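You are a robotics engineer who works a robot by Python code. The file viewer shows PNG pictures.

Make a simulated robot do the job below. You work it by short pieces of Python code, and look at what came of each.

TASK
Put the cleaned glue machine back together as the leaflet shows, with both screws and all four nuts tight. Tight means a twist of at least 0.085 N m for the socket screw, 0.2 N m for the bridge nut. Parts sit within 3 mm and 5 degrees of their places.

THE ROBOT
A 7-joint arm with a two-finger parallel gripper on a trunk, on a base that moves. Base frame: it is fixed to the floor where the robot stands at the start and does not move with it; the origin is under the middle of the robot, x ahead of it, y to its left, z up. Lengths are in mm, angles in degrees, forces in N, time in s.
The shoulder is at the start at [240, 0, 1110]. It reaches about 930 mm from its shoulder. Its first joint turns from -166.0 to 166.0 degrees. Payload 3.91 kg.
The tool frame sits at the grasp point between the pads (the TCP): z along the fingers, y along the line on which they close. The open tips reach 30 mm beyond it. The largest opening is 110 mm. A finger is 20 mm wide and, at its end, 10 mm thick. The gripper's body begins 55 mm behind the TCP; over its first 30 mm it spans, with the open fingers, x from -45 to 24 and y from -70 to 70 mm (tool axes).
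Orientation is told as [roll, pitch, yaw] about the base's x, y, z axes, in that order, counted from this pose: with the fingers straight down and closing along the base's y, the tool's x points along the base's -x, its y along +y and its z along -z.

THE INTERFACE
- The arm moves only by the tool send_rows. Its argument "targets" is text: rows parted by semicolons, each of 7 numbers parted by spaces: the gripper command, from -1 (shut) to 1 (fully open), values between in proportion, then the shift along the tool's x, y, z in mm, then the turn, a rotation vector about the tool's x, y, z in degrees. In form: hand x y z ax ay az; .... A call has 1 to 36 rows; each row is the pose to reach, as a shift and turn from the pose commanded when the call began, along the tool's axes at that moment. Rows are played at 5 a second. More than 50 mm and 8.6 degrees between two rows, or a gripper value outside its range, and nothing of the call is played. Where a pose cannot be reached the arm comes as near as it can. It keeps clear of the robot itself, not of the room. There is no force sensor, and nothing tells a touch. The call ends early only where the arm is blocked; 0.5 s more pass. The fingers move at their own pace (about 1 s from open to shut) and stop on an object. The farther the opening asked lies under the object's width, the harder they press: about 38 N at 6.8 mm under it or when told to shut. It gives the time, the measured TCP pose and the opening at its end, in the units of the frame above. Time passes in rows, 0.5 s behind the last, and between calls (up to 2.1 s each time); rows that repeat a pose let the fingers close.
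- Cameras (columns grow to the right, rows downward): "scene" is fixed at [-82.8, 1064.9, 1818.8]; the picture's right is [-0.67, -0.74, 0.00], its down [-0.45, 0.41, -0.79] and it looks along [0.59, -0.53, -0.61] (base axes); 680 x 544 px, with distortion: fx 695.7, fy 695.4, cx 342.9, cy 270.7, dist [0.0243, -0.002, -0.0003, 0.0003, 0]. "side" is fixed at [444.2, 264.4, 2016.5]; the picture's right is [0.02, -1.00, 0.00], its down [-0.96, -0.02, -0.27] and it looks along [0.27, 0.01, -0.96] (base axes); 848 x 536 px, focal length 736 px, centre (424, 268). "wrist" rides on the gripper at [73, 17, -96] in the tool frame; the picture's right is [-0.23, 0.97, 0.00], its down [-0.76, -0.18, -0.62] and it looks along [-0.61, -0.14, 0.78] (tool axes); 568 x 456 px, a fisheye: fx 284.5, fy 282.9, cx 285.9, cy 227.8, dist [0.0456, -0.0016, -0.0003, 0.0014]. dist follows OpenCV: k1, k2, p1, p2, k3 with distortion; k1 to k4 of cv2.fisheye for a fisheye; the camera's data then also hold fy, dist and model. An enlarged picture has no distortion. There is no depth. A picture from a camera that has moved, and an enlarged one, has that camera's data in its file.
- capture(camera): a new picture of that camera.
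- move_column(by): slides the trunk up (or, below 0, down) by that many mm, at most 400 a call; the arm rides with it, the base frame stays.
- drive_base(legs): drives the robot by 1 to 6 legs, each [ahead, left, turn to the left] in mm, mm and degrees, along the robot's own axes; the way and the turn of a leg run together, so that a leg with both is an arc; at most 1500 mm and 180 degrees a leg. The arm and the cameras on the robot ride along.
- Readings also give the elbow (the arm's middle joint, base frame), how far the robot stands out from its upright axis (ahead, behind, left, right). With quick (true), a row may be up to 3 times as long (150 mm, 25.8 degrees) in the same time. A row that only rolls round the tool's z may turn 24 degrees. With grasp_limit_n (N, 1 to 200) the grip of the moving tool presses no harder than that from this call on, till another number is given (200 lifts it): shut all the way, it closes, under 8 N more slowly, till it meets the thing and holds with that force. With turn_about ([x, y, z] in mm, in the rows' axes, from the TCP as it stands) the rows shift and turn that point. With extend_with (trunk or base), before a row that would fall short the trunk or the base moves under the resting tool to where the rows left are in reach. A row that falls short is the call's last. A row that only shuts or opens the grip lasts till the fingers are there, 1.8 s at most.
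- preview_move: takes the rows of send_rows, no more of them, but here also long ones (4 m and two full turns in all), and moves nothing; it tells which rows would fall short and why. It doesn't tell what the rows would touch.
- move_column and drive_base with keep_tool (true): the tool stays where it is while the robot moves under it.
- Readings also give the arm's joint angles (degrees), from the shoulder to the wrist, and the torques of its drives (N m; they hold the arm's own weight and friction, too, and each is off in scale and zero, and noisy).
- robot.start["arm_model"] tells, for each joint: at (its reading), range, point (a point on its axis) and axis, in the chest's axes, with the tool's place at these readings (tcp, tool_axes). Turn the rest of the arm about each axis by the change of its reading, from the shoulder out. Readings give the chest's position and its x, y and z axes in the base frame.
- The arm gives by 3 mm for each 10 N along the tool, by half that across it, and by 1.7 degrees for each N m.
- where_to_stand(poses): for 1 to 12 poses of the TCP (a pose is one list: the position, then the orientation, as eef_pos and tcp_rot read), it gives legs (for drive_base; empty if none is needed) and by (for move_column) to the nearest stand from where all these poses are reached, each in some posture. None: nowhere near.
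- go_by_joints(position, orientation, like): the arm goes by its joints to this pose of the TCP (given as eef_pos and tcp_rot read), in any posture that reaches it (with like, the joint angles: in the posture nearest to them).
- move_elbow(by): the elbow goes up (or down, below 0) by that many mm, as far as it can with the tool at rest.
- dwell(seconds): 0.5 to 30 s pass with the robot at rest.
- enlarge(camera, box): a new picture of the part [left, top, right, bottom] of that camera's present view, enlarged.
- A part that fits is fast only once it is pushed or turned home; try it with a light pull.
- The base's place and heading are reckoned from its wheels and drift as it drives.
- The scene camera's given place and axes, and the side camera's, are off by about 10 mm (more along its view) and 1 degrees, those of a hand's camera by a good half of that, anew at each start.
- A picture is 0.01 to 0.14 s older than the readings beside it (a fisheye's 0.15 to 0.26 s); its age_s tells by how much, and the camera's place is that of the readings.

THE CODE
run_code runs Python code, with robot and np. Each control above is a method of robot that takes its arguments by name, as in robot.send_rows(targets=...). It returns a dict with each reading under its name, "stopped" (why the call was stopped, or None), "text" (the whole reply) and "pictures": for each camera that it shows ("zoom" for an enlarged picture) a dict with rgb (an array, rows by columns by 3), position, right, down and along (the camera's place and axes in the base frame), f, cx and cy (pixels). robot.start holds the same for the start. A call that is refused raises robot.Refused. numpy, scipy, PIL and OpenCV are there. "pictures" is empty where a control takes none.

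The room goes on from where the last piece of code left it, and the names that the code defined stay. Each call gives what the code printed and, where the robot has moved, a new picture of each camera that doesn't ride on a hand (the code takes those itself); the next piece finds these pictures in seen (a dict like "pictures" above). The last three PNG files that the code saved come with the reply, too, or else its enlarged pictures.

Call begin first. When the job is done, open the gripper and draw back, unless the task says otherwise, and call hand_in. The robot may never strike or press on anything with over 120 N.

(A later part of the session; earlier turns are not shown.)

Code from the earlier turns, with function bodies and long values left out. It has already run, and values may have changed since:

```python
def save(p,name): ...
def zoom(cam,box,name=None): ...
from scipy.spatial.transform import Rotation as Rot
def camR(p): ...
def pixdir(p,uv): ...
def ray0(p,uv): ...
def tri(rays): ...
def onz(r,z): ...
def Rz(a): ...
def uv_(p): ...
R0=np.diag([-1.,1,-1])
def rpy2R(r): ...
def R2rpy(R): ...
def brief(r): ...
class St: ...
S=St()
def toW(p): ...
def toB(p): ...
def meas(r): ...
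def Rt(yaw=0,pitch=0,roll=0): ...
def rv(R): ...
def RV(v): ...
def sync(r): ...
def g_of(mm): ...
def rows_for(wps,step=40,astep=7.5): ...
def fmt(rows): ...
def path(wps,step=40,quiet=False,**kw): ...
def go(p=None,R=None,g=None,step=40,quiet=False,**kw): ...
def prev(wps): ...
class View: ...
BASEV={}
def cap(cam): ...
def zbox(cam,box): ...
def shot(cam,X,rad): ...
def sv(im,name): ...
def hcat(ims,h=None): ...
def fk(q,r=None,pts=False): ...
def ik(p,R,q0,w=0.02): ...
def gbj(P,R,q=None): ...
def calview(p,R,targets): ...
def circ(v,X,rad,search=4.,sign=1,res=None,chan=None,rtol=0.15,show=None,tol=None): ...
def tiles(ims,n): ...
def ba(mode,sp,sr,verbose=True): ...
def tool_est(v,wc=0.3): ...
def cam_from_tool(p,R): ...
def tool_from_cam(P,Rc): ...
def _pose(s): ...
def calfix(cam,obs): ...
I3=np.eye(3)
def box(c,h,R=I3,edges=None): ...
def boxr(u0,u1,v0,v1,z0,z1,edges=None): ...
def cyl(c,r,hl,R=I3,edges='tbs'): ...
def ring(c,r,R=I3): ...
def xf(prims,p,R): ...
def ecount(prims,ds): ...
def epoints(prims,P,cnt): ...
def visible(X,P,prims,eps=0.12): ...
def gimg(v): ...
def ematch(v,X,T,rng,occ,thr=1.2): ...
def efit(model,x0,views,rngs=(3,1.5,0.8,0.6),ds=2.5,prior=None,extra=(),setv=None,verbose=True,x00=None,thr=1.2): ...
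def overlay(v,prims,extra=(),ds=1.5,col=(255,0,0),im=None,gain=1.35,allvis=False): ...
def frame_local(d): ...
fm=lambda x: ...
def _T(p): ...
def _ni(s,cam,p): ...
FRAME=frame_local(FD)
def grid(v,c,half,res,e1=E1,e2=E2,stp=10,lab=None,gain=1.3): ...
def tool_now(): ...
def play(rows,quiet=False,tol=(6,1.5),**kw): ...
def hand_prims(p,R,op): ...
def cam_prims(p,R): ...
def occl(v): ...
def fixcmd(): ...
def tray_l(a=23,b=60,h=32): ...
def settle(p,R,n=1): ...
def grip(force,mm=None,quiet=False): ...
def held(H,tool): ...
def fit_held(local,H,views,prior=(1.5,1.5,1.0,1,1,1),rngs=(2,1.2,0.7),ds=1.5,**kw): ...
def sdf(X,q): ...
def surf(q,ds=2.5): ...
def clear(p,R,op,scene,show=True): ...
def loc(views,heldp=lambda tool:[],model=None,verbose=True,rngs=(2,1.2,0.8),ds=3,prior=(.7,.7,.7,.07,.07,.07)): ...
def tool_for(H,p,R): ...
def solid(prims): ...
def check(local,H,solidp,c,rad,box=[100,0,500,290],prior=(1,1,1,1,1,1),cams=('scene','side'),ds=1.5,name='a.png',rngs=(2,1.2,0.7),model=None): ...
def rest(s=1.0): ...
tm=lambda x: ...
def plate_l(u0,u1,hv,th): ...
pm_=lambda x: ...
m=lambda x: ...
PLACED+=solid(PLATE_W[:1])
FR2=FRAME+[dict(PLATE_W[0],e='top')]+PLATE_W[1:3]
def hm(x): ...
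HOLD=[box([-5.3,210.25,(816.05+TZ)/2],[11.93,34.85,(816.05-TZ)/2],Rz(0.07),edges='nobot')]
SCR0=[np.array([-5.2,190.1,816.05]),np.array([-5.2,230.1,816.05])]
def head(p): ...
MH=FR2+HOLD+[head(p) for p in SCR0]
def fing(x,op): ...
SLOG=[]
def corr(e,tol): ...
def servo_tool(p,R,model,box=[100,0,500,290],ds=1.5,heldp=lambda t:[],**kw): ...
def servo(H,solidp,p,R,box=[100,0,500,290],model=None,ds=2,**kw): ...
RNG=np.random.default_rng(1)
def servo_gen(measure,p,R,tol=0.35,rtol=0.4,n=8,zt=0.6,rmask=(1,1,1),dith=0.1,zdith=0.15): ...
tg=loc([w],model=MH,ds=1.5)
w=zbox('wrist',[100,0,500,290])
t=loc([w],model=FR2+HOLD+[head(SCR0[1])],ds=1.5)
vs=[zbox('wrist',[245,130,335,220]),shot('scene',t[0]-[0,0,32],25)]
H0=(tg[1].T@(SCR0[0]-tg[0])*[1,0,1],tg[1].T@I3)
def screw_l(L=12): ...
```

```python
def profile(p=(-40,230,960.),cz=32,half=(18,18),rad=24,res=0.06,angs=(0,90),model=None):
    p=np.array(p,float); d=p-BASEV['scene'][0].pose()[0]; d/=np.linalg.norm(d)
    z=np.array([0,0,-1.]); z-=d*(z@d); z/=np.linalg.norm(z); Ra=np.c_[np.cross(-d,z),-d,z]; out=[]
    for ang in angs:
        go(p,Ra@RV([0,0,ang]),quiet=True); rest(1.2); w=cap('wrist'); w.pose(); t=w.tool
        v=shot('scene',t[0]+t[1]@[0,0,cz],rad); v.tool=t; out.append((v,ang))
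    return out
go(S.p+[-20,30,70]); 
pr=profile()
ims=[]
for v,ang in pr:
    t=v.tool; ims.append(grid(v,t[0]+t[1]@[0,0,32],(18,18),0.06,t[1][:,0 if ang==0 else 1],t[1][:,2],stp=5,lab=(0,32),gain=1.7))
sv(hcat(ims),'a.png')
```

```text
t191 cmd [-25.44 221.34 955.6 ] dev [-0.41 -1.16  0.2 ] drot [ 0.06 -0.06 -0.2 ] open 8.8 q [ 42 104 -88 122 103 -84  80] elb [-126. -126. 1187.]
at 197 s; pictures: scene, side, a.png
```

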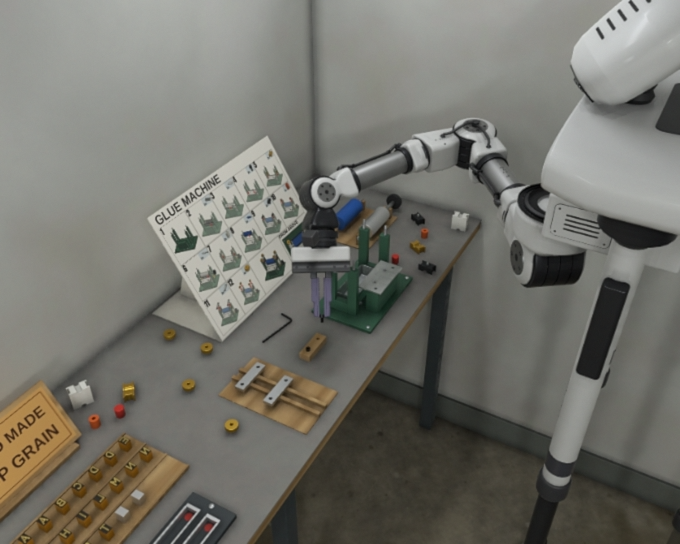

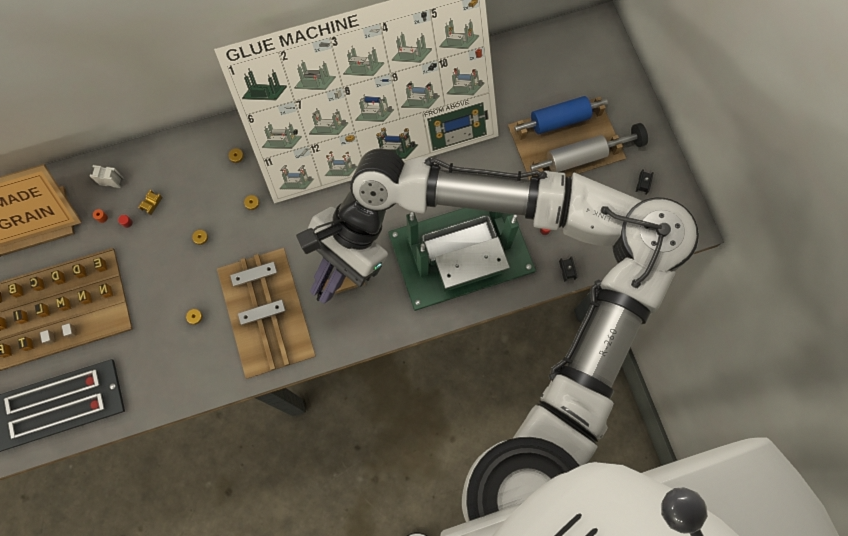

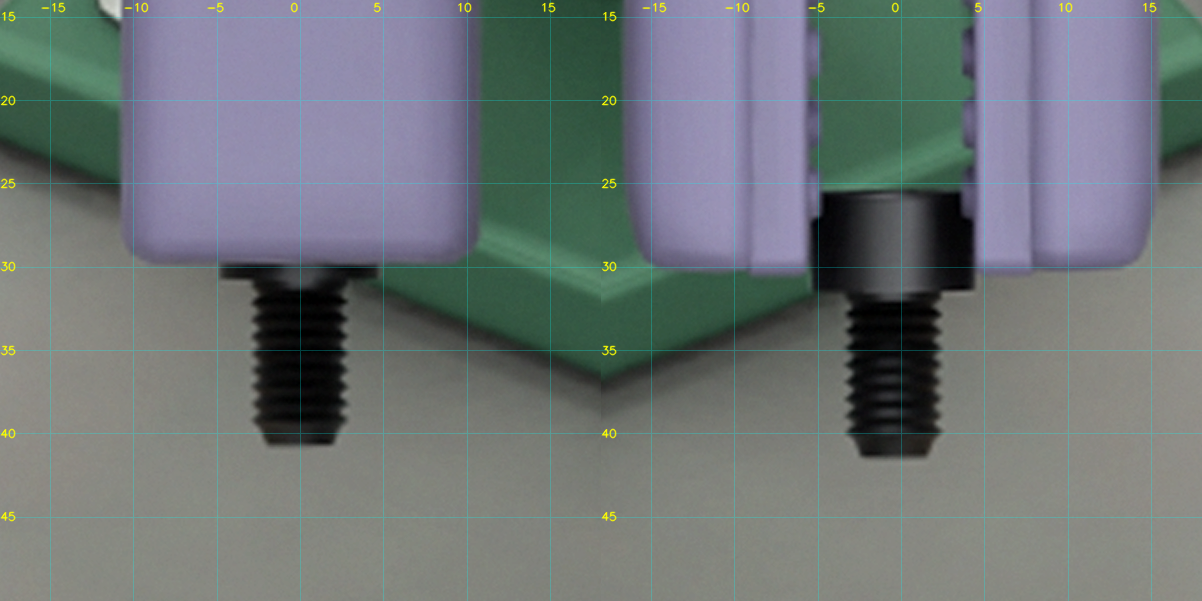

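```python
HS=(np.array([0.1,0.05,31.2]),R0.copy())   # origin = underside of the head
SCS=solid(screw_l(10))
ZPL=871.4
holeR=np.array([-64.1,-43.05,ZPL]); holeL=np.array([-64.15,43.05,ZPL])
for yaw in range(-90,180,30): print(yaw,end=' '); clear(holeR+[0,0,31.5],Rt(yaw),14,FRAME+PLACED[:4]+PLACED[4:8])
go([-50,200,1010],Rt(0),quiet=True)
path([([-64,-43,1010],Rt(140)),(holeR+[0,0,31.2+10+6],None,None,20)])
HS=(HS[0],Rt(140).T@I3)
t,w=servo(HS,SCS,holeR+[0,0,12],I3,tol=0.35,zt=0.7,rmask=(1,1,0))
vs=[zbox('wrist',[235,120,345,230]),shot('scene',holeR+[0,0,10],25)]
for q in vs: q.tool=t
sv(hcat([overlay(w,FR2)]+[overlay(q,xf(screw_l(10),*held(HS,t))+FR2[-2:],ds=1) for q in vs],560),'a.png')
```

```text
-90 {'tipA': 4.9, 'tipB': 4.6, 'fingB': 15.0, 'carB': 21.0, 'body': 7.2, 'sidebox': 10.9}
-60 {'tipA': 4.9, 'tipB': -1.4, 'fingB': 24.3, 'body': 19.6, 'sidebox': 9.1}
-30 {'tipA': 4.9, 'tipB': 0.7, 'body': 21.4, 'sidebox': 9.1}
0 {'tipA': 4.9, 'fingA': 16.3, 'carA': 22.9, 'tipB': -2.4, 'body': 11.1, 'sidebox': 9.1}
30 {'tipA': 4.9, 'fingA': 13.8, 'carA': 21.0, 'tipB': 4.9, 'body': 5.6, 'sidebox': 19.2}
60 {'tipA': 4.9, 'fingA': 14.5, 'carA': 22.7, 'tipB': 4.9, 'body': 5.6}
90 {'tipA': 4.6, 'fingA': 15.0, 'carA': 21.0, 'tipB': 4.9, 'body': 7.2}
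120 {'tipA': -1.4, 'fingA': 24.3, 'tipB': 4.9, 'body': 19.6}
150 {'tipA': 0.7, 'tipB': 4.9, 'body': 21.4}
t205 cmd [-64.1  -43.05 918.6 ] dev [0.29 0.05 1.3 ] drot [ 0.15 -0.13 -0.01] open 8.8 q [ 85  91 -86 130  93 -92 -95] elb [-342. -272. 1110.]
  err [-0.67 -0.56 -5.33] [-0.11  0.23  0.  ]
  err [-0.26  0.86 -0.43] [ 0.21 -0.2   0.  ]
  err [ 0.69 -0.95  0.67] [-0.09  0.22  0.  ]
  err [ 0.24 -0.08  0.71] [0.34 0.48 0.  ]
at 211 s; pictures: scene, side, a.png
```

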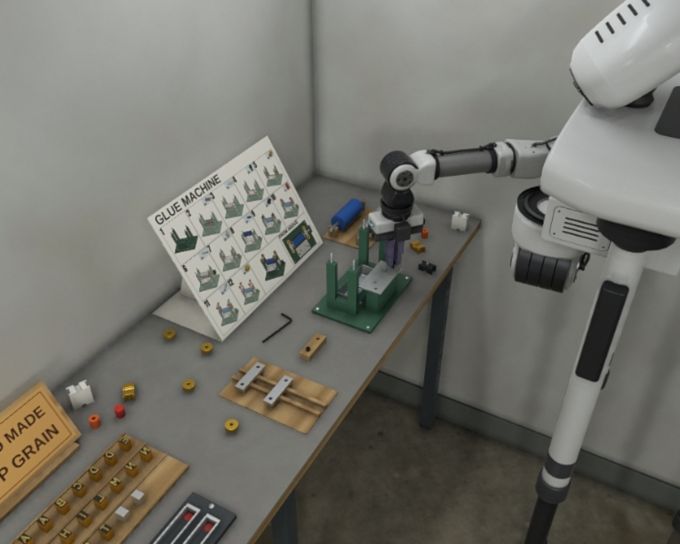

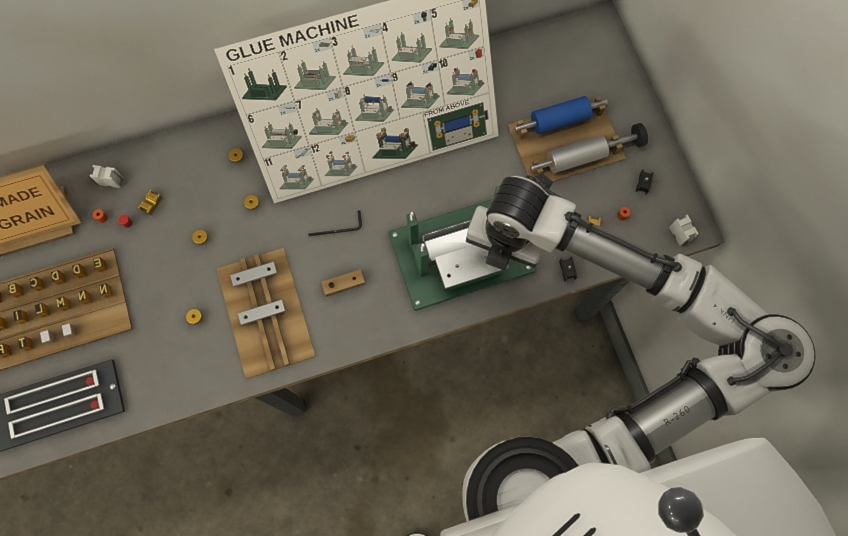

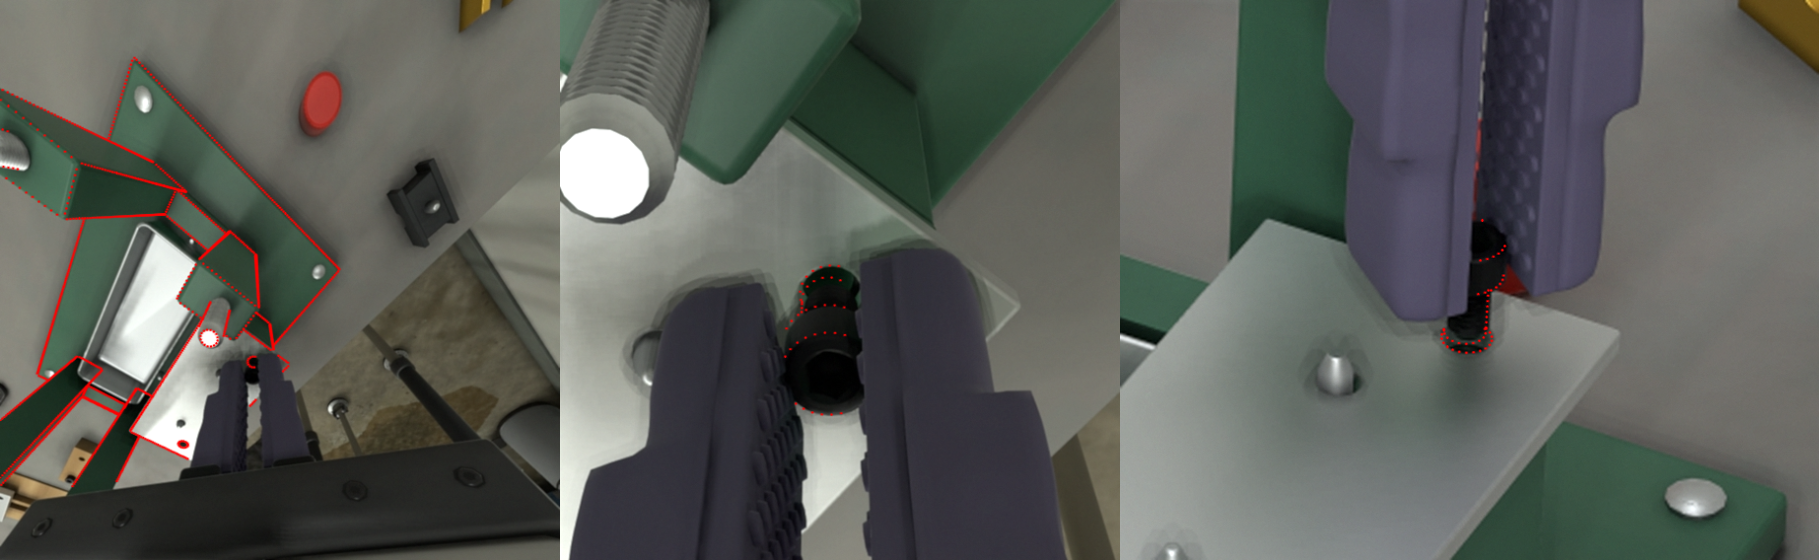

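```python
def look(H=None,solidp=(),box=[100,0,500,290],s=1.2,model=None,ds=2,pr=True):
    if s: rest(s)
    w=zbox('wrist',box); t=loc([w],(lambda t:xf(solidp,*held(H,t))) if H is not None else (lambda t:[]),verbose=False,model=model or FR2,ds=ds)
    if pr: print('tool',t[0],'dev',t[0]-S.p,'drot',rv(t[1]@S.R.T),*(('part',held(H,t)[0]) if H is not None else ()),'op',S.last['opening'])
    return t,w
for dz in (-3,-2,-1.5,-1):
    go(S.p+[0,0,dz],step=1,quiet=True); t,w=look(HS,SCS); print(S.last['joint torques'])
vs=[zbox('wrist',[235,120,345,230]),shot('scene',holeR+[0,0,10],25)]
for q in vs: q.tool=t
sv(hcat([overlay(q,xf(screw_l(10),*held(HS,t))+FR2[-2:],ds=1) for q in vs],560),'a.png')
```

```text
tool [-65.54 -43.25 910.75] dev [-0.74 -0.29  0.46] drot [-0.08 -0.41 -0.06] part [-65.24 -43.53 879.55] op 8.8
[0.18, 12.78, 7.29, 0.11, -0.05, -0.15, -0.01]
tool [-65.59 -43.19 908.78] dev [-0.79 -0.23  0.5 ] drot [-0.08 -0.43 -0.06] part [-65.28 -43.48 877.58] op 8.8
[-0.02, 12.31, 7.09, 0.17, 0.03, -0.14, 0.01]
tool [-65.63 -43.14 908.65] dev [-0.83 -0.18  1.87] drot [-0.1  -0.49 -0.06] part [-65.28 -43.44 877.46] op 8.8
[0.32, 11.98, 5.77, 0.15, -0.01, -0.13, 0.0]
tool [-64.82 -42.27 906.8 ] dev [-0.02  0.69  1.02] drot [ 0.05 -0.61 -0.02] part [-64.42 -42.49 875.6 ] op 8.9
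[1.68, 12.16, 5.76, 0.34, -0.13, -0.86, -0.05]
at 218 s; pictures: scene, side, a.png
```

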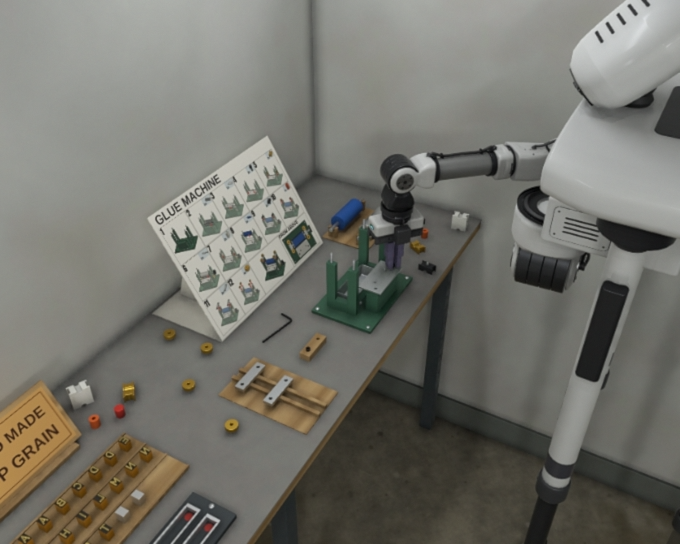

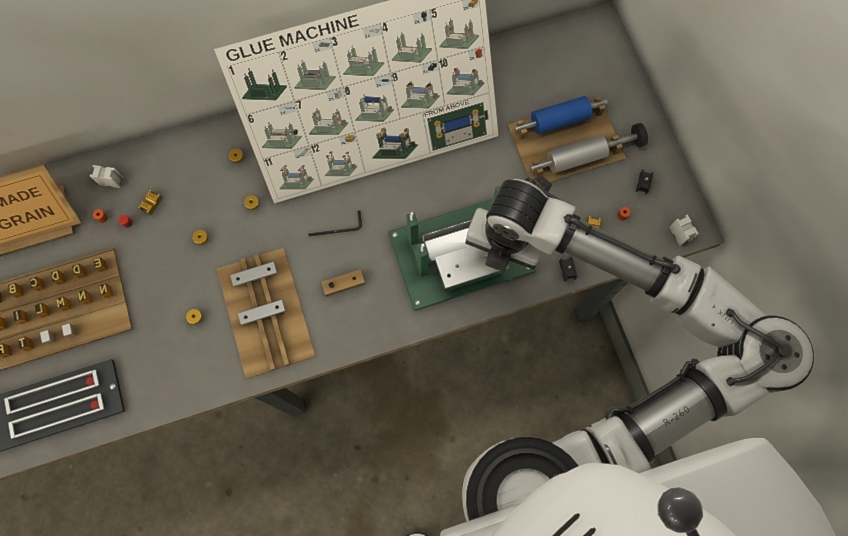

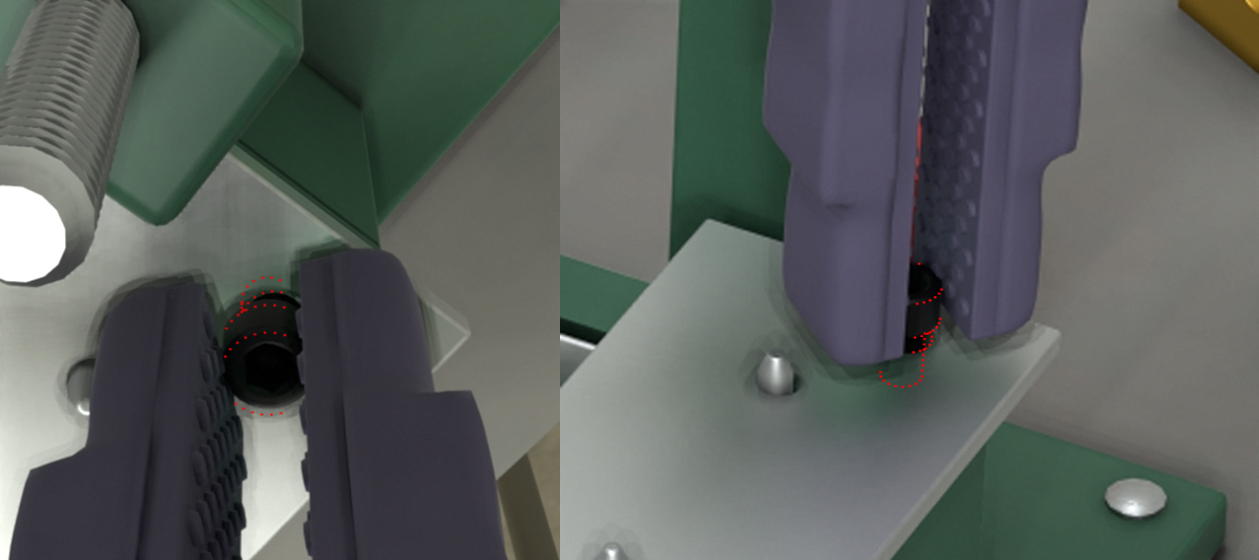

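```python
def yaw_now():
    M=S.R@R0; return np.degrees(np.arctan2(M[1,0],M[0,0]))
def turn(c,y0,y1,z0,z1,astep=8.3,pitch=0,**kw):
    n=int(np.ceil(abs(y1-y0)/astep)); rows=[(S.g,np.array([c[0],c[1],z0+(z1-z0)*i/n]),Rt(y0+(y1-y0)*i/n)) for i in range(1,n+1)]
    return play(rows,quiet=True,**kw)
def tq(n=6,s=0.5):
    T=[]
    for i in range(n): T.append(rest(s)['joint torques'])
    return np.mean(T,0)
cR=np.array([-63.8,-43.0])
go([*cR,905.6],Rt(140),quiet=True); t,w=look(HS,SCS); print(tq(3))
z=905.6
for y0,y1 in ((140,60),(60,-20),(-20,-90)):
    turn(cR,y0,y1,z,z-(y0-y1)/360); z=S.p[2]; t,w=look(HS,SCS); print(tq(3),S.last['joint angles'])
go(S.p+[0,0,2.5],step=1,quiet=True); t,w=look(HS,SCS); print(tq(3))
vs=[zbox('wrist',[235,120,345,230]),shot('scene',holeR+[0,0,10],25)]
for q in vs: q.tool=t
sv(hcat([overlay(q,xf(screw_l(10),*held(HS,t))+FR2[-2:],ds=1) for q in vs],560),'a.png')
```

```text
tool [-64.47 -42.41 906.68] dev [-0.67  0.59  1.08] drot [ 0.19  0.07 -0.07] part [-64.46 -42.41 875.48] op 8.9
[ 0.8  12.58  6.74 -1.03 -0.64 -0.41 -0.01]
tool [-62.85 -42.13 905.59] dev [0.95 0.87 0.21] drot [ 0.03 -0.34 -0.01] part [-62.76 -42.18 874.39] op 8.8
[ 1.04 12.65  6.05  0.6   0.13 -0.88  0.02] [85.1, 89.6, -88.5, 130.4, 90.4, -91.2, -14.8]
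tool [-63.92 -43.3  906.03] dev [-0.12 -0.3   0.87] drot [ 0.   -0.6  -0.11] part [-63.67 -43.22 874.83] op 8.8
[ 0.84 12.96  6.8   0.35  0.19 -0.9   0.05] [85.3, 89.8, -88.5, 130.5, 90.4, -90.9, 65.2]
tool [-64.19 -43.49 906.26] dev [-0.39 -0.49  1.3 ] drot [-0.03 -0.15 -0.16] part [-64.06 -43.41 875.06] op 8.8
[ 0.26 12.03  6.16  0.23  0.01 -0.22 -0.01] [85.2, 89.4, -89.2, 130.3, 90.0, -90.9, 135.1]
tool [-64.15 -43.54 906.38] dev [-0.35 -0.54 -1.09] drot [0.02 0.   0.14] part [-64.1  -43.43 875.18] op 8.8
[-0.09 13.54  9.65  0.2  -0.2  -0.05  0.03]
at 240 s; pictures: scene, side, a.png
```

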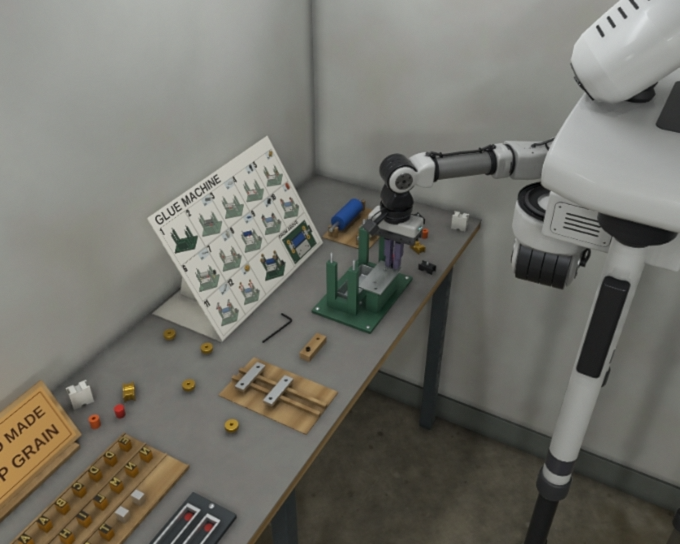

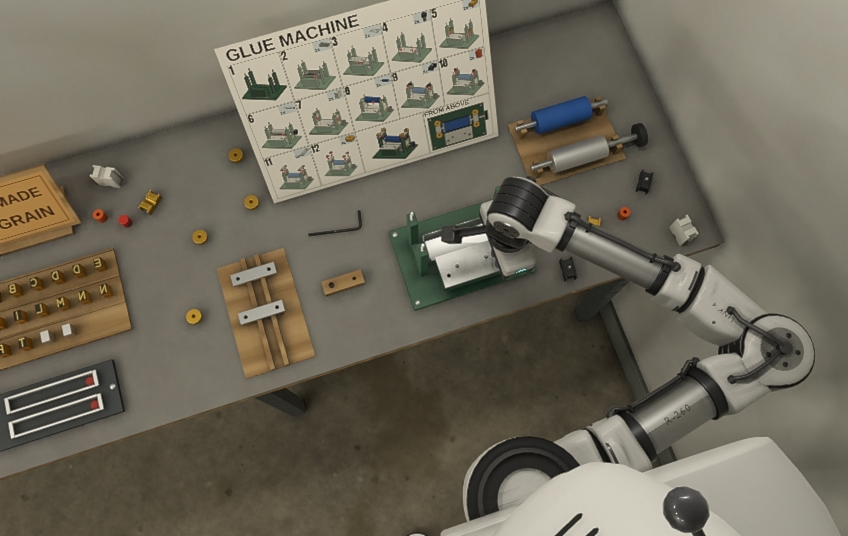

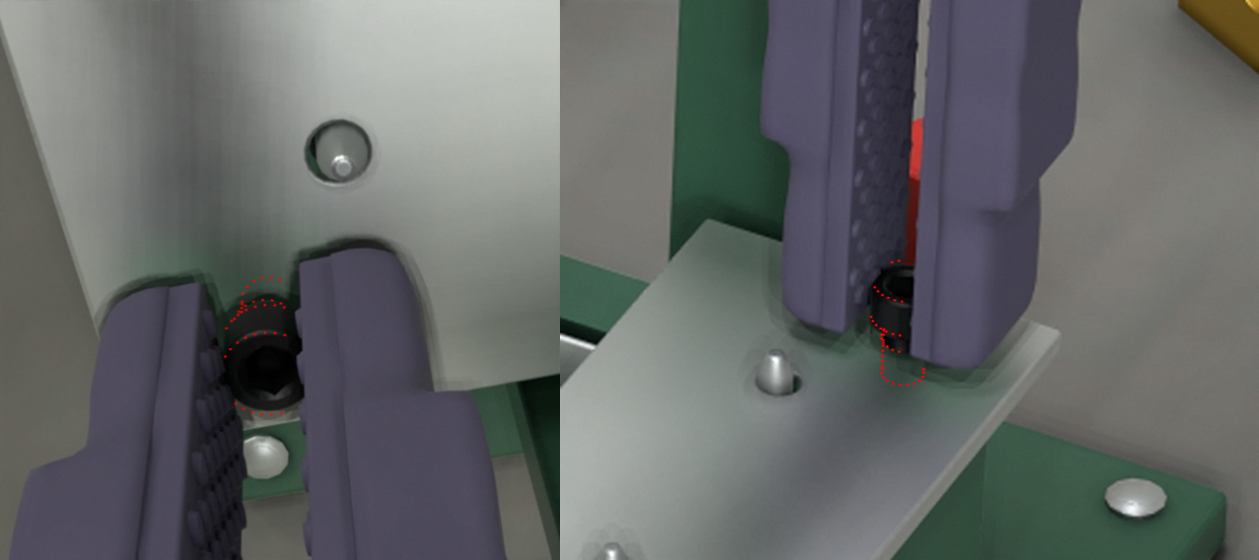

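```python
def head_z(c,z0,views,extra=(),rngs=(1.2,0.7)):
    m=lambda x:[head([c[0]+x[0],c[1]+x[1],x[2]])]
    return efit(m,[0,0,z0],views,rngs=rngs,ds=0.7,prior=[.15,.15,2],extra=list(extra)+PLACED+FRAME,verbose=False)
def screw_look(c,z0,name=None):
    t,w=look(pr=False); vs=[zbox('wrist',[235,120,345,230]),shot('scene',[c[0],c[1],878],22)]
    for q in vs: q.tool=t
    x=head_z(c,z0,vs); print('head underside',x,'tool',t[0],'dev',t[0]-S.p)
    if name: sv(hcat([overlay(q,[head([c[0]+x[0],c[1]+x[1],x[2]])],ds=1,gain=1.7) for q in vs],500),name)
    return x[2]
def stroke(c,zt,y0,y1,force,op=15,lift=3.5,pitch=1.0,n=4):
    """zt: commanded TCP height at the grip"""
    if S.g<g_of(op)-1e-6: path([(None,None,g_of(op)),(None,)],quiet=True)
    up=np.array([c[0],c[1],zt+lift])
    wp=[(up,None,None,2)] if lift else []
    y=yaw_now(); y=y+360*np.round((S.yaw-y)/360); k=int(np.ceil(abs(y0-y)/90))
    wp+=[(None,Rt(y+(y0-y)*i/k)) for i in range(1,k+1)]+[([c[0],c[1],zt],None,None,2),(None,),(None,)]
    path(wp,quiet=True); S.yaw=y0
    grip(force,quiet=True); op_=S.last['opening']
    turn(c,y0,y1,zt,zt-pitch*(y0-y1)/360); S.yaw=y1
    T=tq(n); print('stroke z',round(zt,2),'op',op_,S.last['opening'],'tq',T)
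    return T
S.yaw=-90
go(S.p+[0,0,-1.8],quiet=True); path([(None,None,g_of(15)),(None,)],quiet=True)
hR=np.array([-64.03,-42.94])
zh=screw_look(hR,874.7)
cR=np.array([-63.8,-42.9])
for i in range(2):
    stroke(cR,zh+31.5-0.7,95,-100,12); path([(None,None,g_of(15)),(None,)],quiet=True); zh=screw_look(hR,zh-0.54,'a.png')
```

```text
head underside [  0.03  -0.11 874.74] tool [-63.93 -43.7  906.27] dev [-0.13 -0.7   0.6 ]
stroke z 905.54 op 8.4 8.4 tq [-0.1  12.1   6.39  0.34  0.02 -0.03  0.01]
head underside [  0.    -0.12 874.2 ] tool [-64.23 -43.03 905.16] dev [-0.43 -0.13  0.17]
stroke z 905.0 op 8.7 8.6 tq [ 0.88 13.07  7.76 -0.91 -0.64 -0.32 -0.01]
head underside [ -0.02  -0.11 873.7 ] tool [-62.89 -43.32 905.58] dev [ 0.91 -0.42  1.12]
at 271 s; pictures: scene, side, a.png
```

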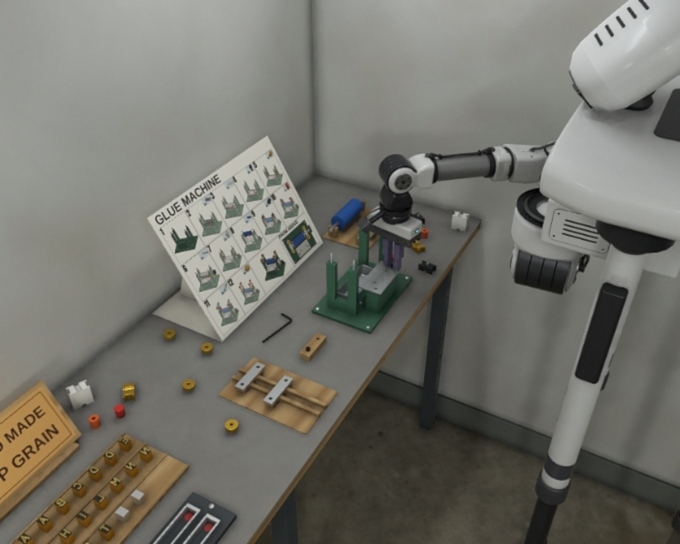

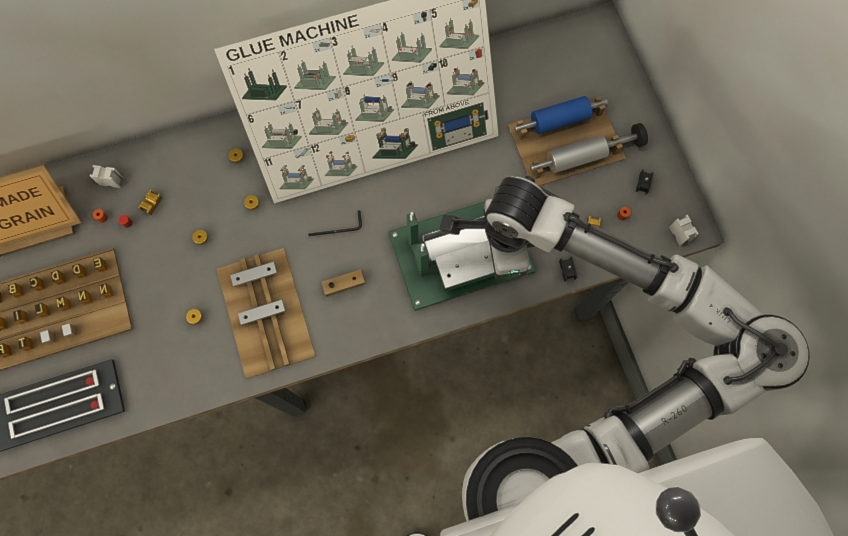

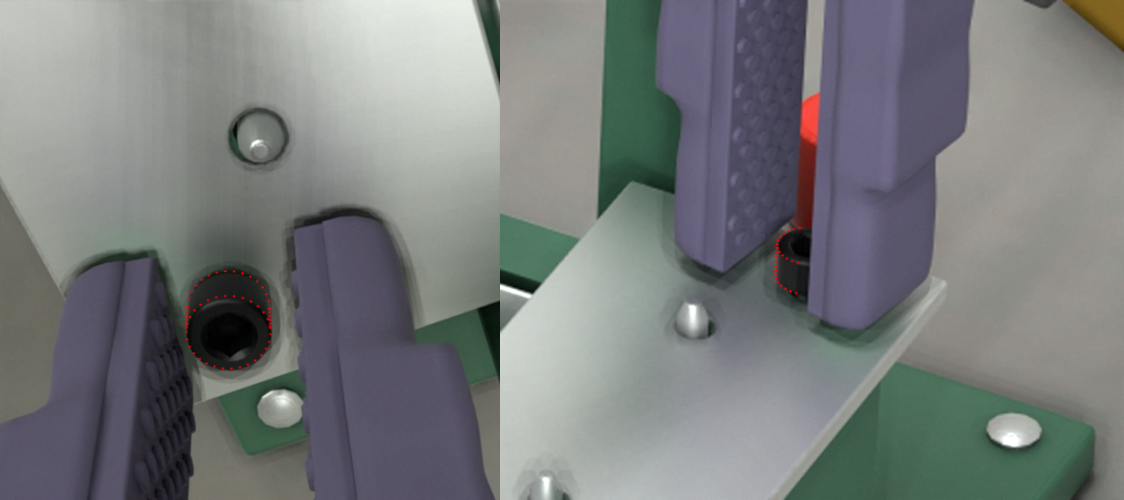

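```python
for i in range(2):
    stroke(cR,zh+31.9-0.7,95,-100,12,n=2); path([(None,None,g_of(15)),(None,)],quiet=True); zh=screw_look(hR,zh-0.54)
zhR=zh
path([(S.p+[0,0,12],None,None,4),([-64,-43,1010],),([-64,-43,1010],Rt(0)),([-5,230,1010],None,g_of(20)),(SCR0[1]+[0,0,36],None,None,25)])
MH=FR2+HOLD+[head(SCR0[1]),ring(SCR0[0],3.5)]
t,w=look(model=MH); go(S.p+(SCR0[1]+[0,0,31.3]-t[0]),step=2,quiet=True)
t,w=servo_tool(SCR0[1]+[0,0,31.0],Rt(0),MH,tol=(0.3,0.5),zt=0.5)
v=zbox('wrist',[230,130,350,230]); v.tool=t; sv(overlay(v,MH),'a.png')
```

```text
stroke z 904.9 op 9.1 9.0 tq [ 0.05 12.23  7.36  0.68  0.01 -0.1  -0.04]
head underside [  0.02  -0.12 873.3 ] tool [-64.12 -43.13 905.65] dev [-0.32 -0.23  1.29]
stroke z 904.5 op 8.9 8.9 tq [-0.57 12.34  7.95  2.13  0.64  0.06 -0.04]
head underside [  0.02  -0.09 872.93] tool [-64.65 -42.42 904.66] dev [-0.85  0.48  0.7 ]
t303 cmd [ -5.2  230.1  852.05] dev [-0.1  -0.11 -0.55] drot [-0.1   0.   -0.11] open 20.0 q [  38   92 -100  118   87  -80   80] elb [-107. -115. 1119.]
tool [ -4.73 229.77 850.96] dev [ 0.47 -0.33 -1.09] drot [-0.06 -0.04 -0.02] op 20.0
  err [-0.59  0.55 -1.25] [0.09 0.09 0.  ]
  err [ 0.11 -0.42 -0.59] [ 0.05 -0.06 -0.06]
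  err [ 0.89  0.2  -0.43] [ 0.03  0.07 -0.03]
  err [ 0.23 -0.41  0.3 ] [ 0.02  0.   -0.08]
at 311 s; pictures: scene, side, a.png
```

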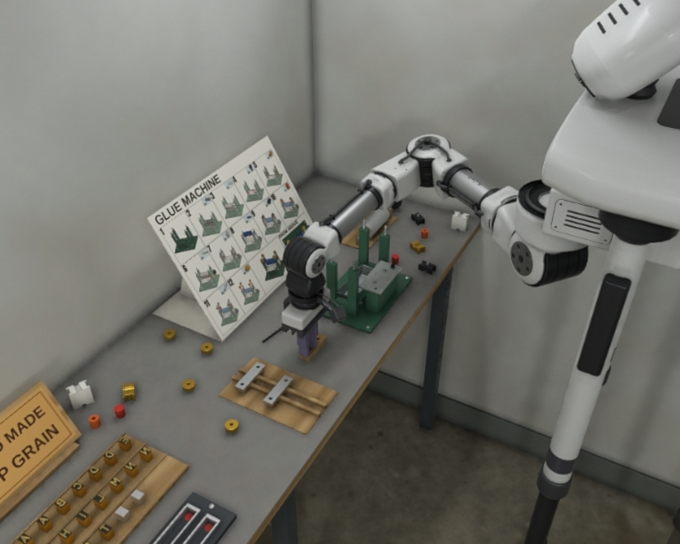

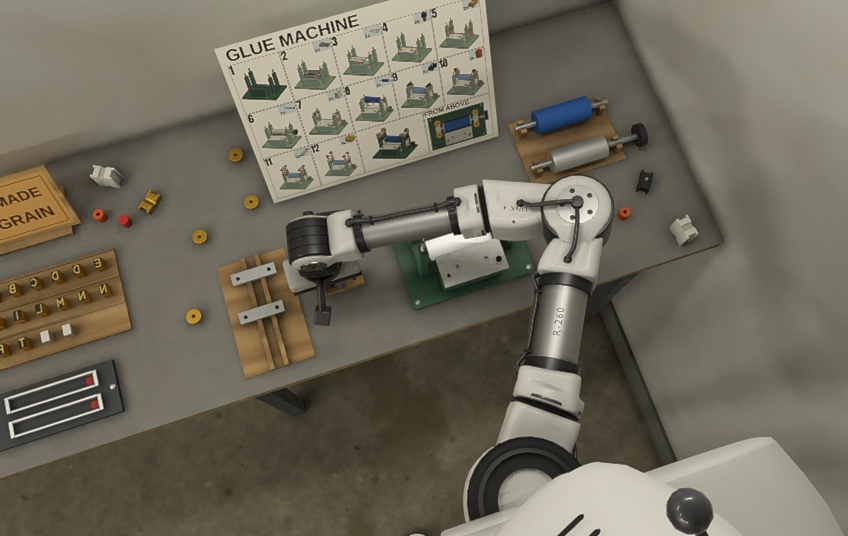

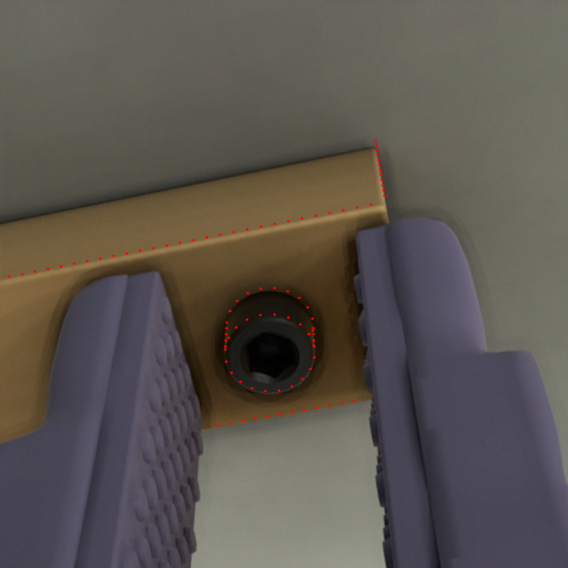

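```python
grip(7); rest(0.7); grip(20); rest(0.5)
w=zbox('wrist',[100,0,500,290]); tg=loc([w],model=MH,ds=1.5); print(tg[0]-SCR0[1])
path([(S.p+[0,0,16],None,None,2),(S.p+[0,0,40],None,None,8),(S.p+[-20,0,110],)])
pr=profile(); ims=[]
for v,ang in pr:
    t=v.tool; ims.append(grid(v,t[0]+t[1]@[0,0,32],(18,15),0.07,t[1][:,0 if ang==0 else 1],t[1][:,2],stp=5,lab=(0,32),gain=1.7))
sv(hcat(ims),'a.png')
```

```text
t313 cmd [ -5.89 230.77 846.64] dev [-0.42 -0.32  0.26] drot [-0.2   0.07 -0.07] open 8.6 q [  38   92 -101  118   87  -80   80] elb [-103. -112. 1117.]
t314 cmd [ -5.89 230.77 846.64] dev [-0.42 -0.32  0.26] drot [-0.2   0.07 -0.07] open 8.6 q [  38   92 -101  118   87  -80   80] elb [-103. -112. 1117.]
fit [ 0.97 -0.2  -0.28  0.02  0.01  0.04] sd [0.17 0.18 0.25 0.06 0.06 0.05] n [441] med 0.209
[-0.28  0.46 30.75]
t318 cmd [-25.89 230.77 956.64] dev [ 1.09  0.05 -1.04] drot [-0.2   0.07 -0.07] open 8.6 q [ 40 100 -88 122 100 -87  81] elb [-113. -120. 1177.]
at 324 s; pictures: scene, side, a.png
```

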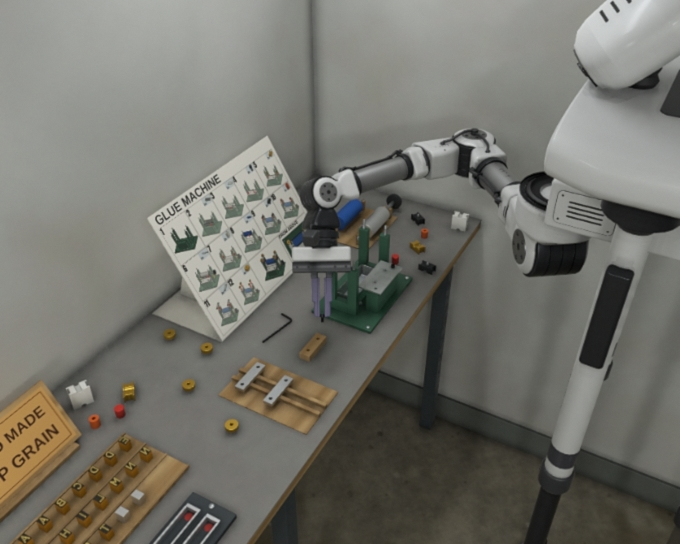

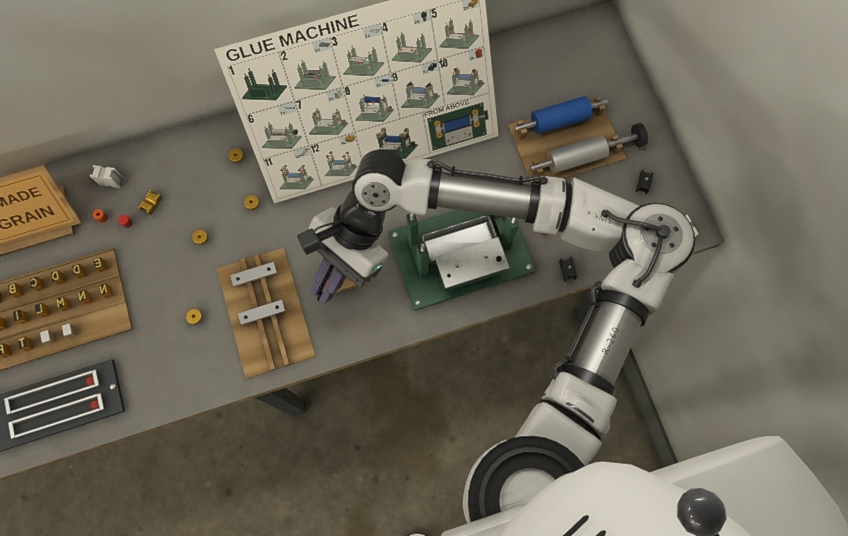

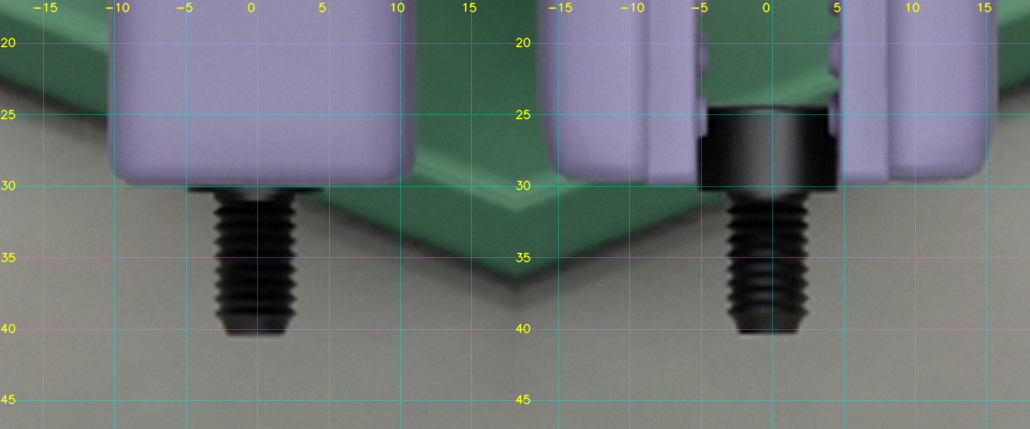

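```python
go([-50,200,1010],Rt(0),quiet=True)
path([([-64,43,1010],Rt(75)),(None,Rt(150)),(holeL+[0,0,30.6+10+4],None,None,20)])
HS=(np.array([-0.3,0.05,30.6]),Rt(150).T@I3)
hL=np.array([-64.02,43.12])
t,w=servo(HS,SCS,[-64.05,43.05,ZPL+11.3],I3,tol=0.35,zt=0.7,rmask=(1,1,0))
for dz in (-2,-2):
    go(S.p+[0,0,dz],step=1,quiet=True); t,w=look(HS,SCS); print(S.last['joint torques'])
vs=[zbox('wrist',[235,120,345,230]),shot('scene',holeL+[0,0,10],25)]
for q in vs: q.tool=t
sv(hcat([overlay(q,xf(screw_l(10),*held(HS,t))+FR2[-2:],ds=1) for q in vs],560),'a.png')
```

```text
t330 cmd [-64.15  43.05 916.  ] dev [-0.79 -2.26 -1.9 ] drot [-0.04  0.14 -0.21] open 8.6 q [ 74  86 -90 134  88 -93 -90] elb [-273. -253. 1103.]
  err [ 1.28  1.34 -2.35] [-0.03  0.04  0.  ]
  err [ 0.76 -0.53 -1.01] [-0.06  0.05  0.  ]
  err [-0.58 -0.11  0.03] [-0.05  0.01  0.  ]
  err [-0.59 -0.12  0.03] [-0.05  0.02  0.  ]
  err [-0.59 -0.1   0.03] [-0.05  0.01  0.  ]
  err [-0.58 -0.12  0.03] [-0.05  0.01  0.  ]
  err [-0.58 -0.12  0.04] [-0.05  0.01  0.  ]
  err [-0.11 -1.05  0.07] [-0.02  0.06  0.  ]
tool [-63.77  43.85 912.62] dev [-0.71 -0.16  1.47] drot [ 0.07 -0.2  -0.24] part [-64.02  43.99 882.02] op 8.6
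[-0.31, 11.55, 6.49, 0.76, 0.01, -0.09, 0.05]
tool [-63.33  42.93 909.65] dev [-0.27 -1.08  0.51] drot [ 0.03 -0.19 -0.24] part [-63.59  43.05 879.05] op 8.6
[0.03, 12.31, 7.32, 0.96, 0.02, -0.15, -0.01]
at 346 s; pictures: scene, side, a.png
```

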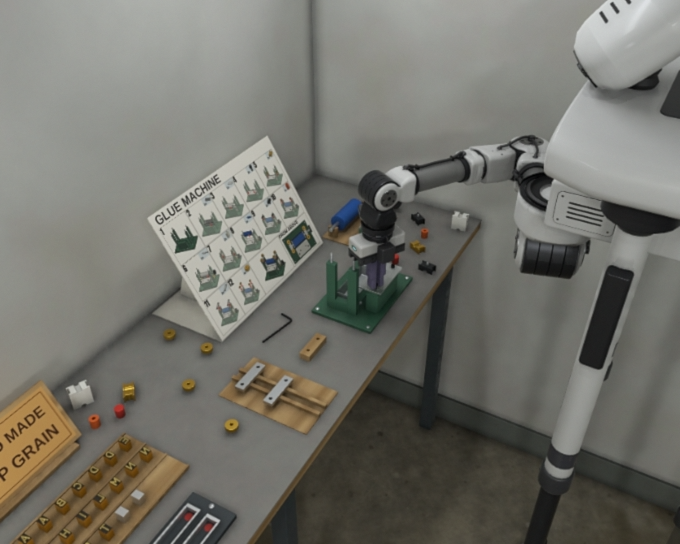

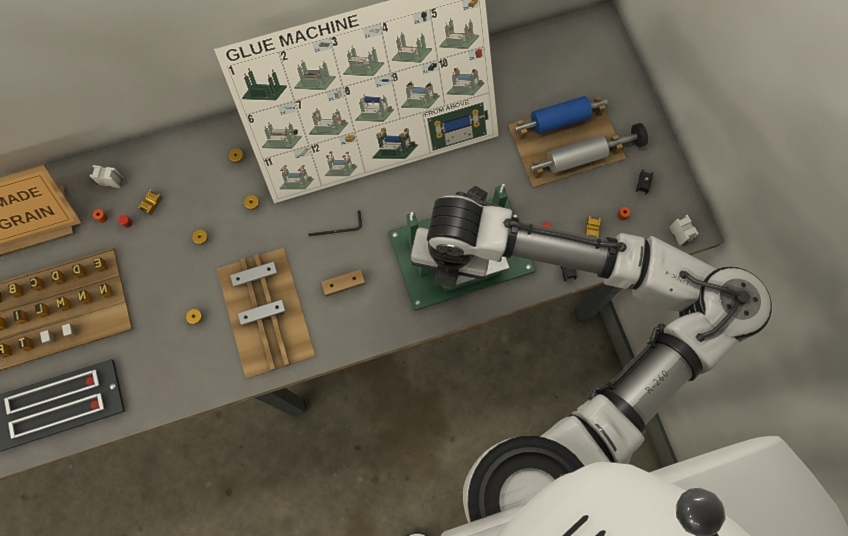

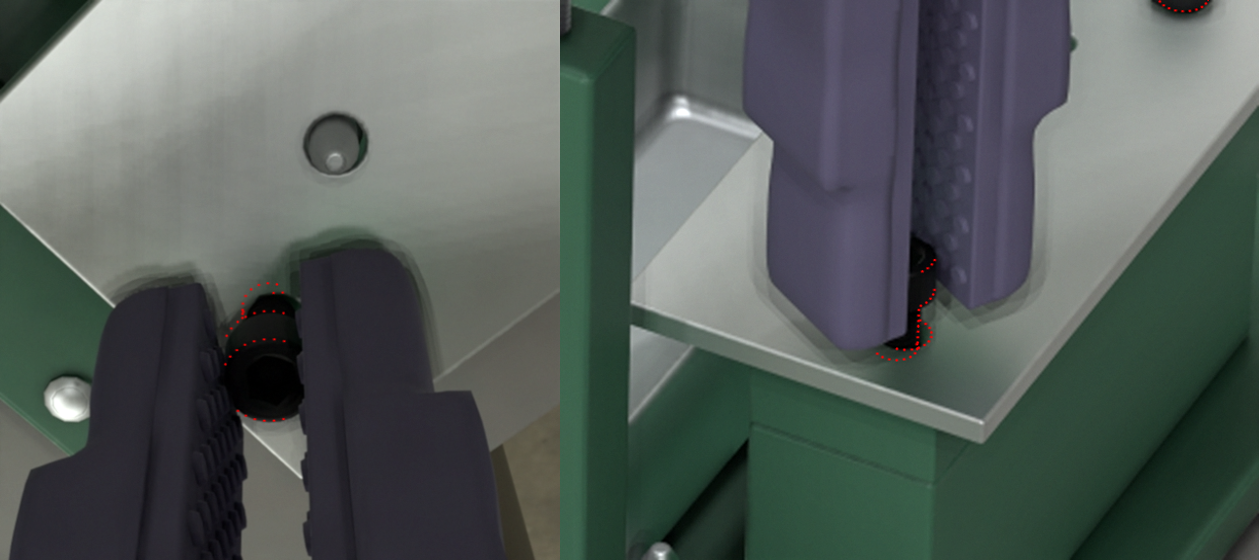

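```python
cL=np.array([-63.45,43.9])
for z in (907,905):
    go([-63.3,43.9,z],Rt(150),step=1,quiet=True); t,w=look(HS,SCS); print(tq(2))
z=905
for y0,y1 in ((150,50),(50,-60)):
    turn(cL,y0,y1,z,z-(y0-y1)/360); z=S.p[2]; t,w=look(HS,SCS); print(tq(3),S.last['joint angles'])
S.yaw=-60
go(S.p+[0,0,3],step=1,quiet=True); t,w=look(HS,SCS); print(tq(3))
vs=[zbox('wrist',[235,120,345,230]),shot('scene',holeL+[0,0,10],25)]
for q in vs: q.tool=t
sv(hcat([overlay(q,xf(screw_l(10),*held(HS,t))+FR2[-2:],ds=1) for q in vs],560),'a.png')
```

```text
tool [-63.53  43.   907.56] dev [-0.23 -0.9   0.56] drot [ 0.05 -0.01 -0.3 ] part [-63.81  43.14 876.96] op 8.6
[-0.17 11.85  7.28  0.62 -0.13  0.04  0.01]
tool [-63.83  42.83 906.71] dev [-0.53 -1.07  1.71] drot [ 0.03  0.01 -0.28] part [-64.11  42.95 876.11] op 8.6
[-0.27 11.94  7.04  0.63 -0.15  0.15 -0.01]
tool [-64.05  42.67 906.38] dev [-0.6  -1.23  1.66] drot [-0.11  0.04  0.17] part [-63.92  42.87 875.78] op 8.6
[-0.63 11.45  6.74  0.55 -0.42  0.43  0.03] [73.3, 82.0, -89.8, 133.7, 84.4, -95.9, 9.8]
tool [-64.11  43.01 905.38] dev [-0.66 -0.89  0.96] drot [-0.19 -0.11 -0.16] part [-63.86  42.67 874.78] op 8.6
[-0.59 11.35  7.97  0.98 -0.45  0.79 -0.02] [73.3, 81.7, -88.7, 134.0, 84.7, -96.9, 120.2]
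tool [-64.06  43.02 905.55] dev [-0.61 -0.88 -1.86] drot [-0.19  0.01 -0.17] part [-63.87  42.68 874.95] op 8.6
[-0.94 12.68  9.93  1.15 -0.27  0.62 -0.01]
at 367 s; pictures: scene, side, a.png
```

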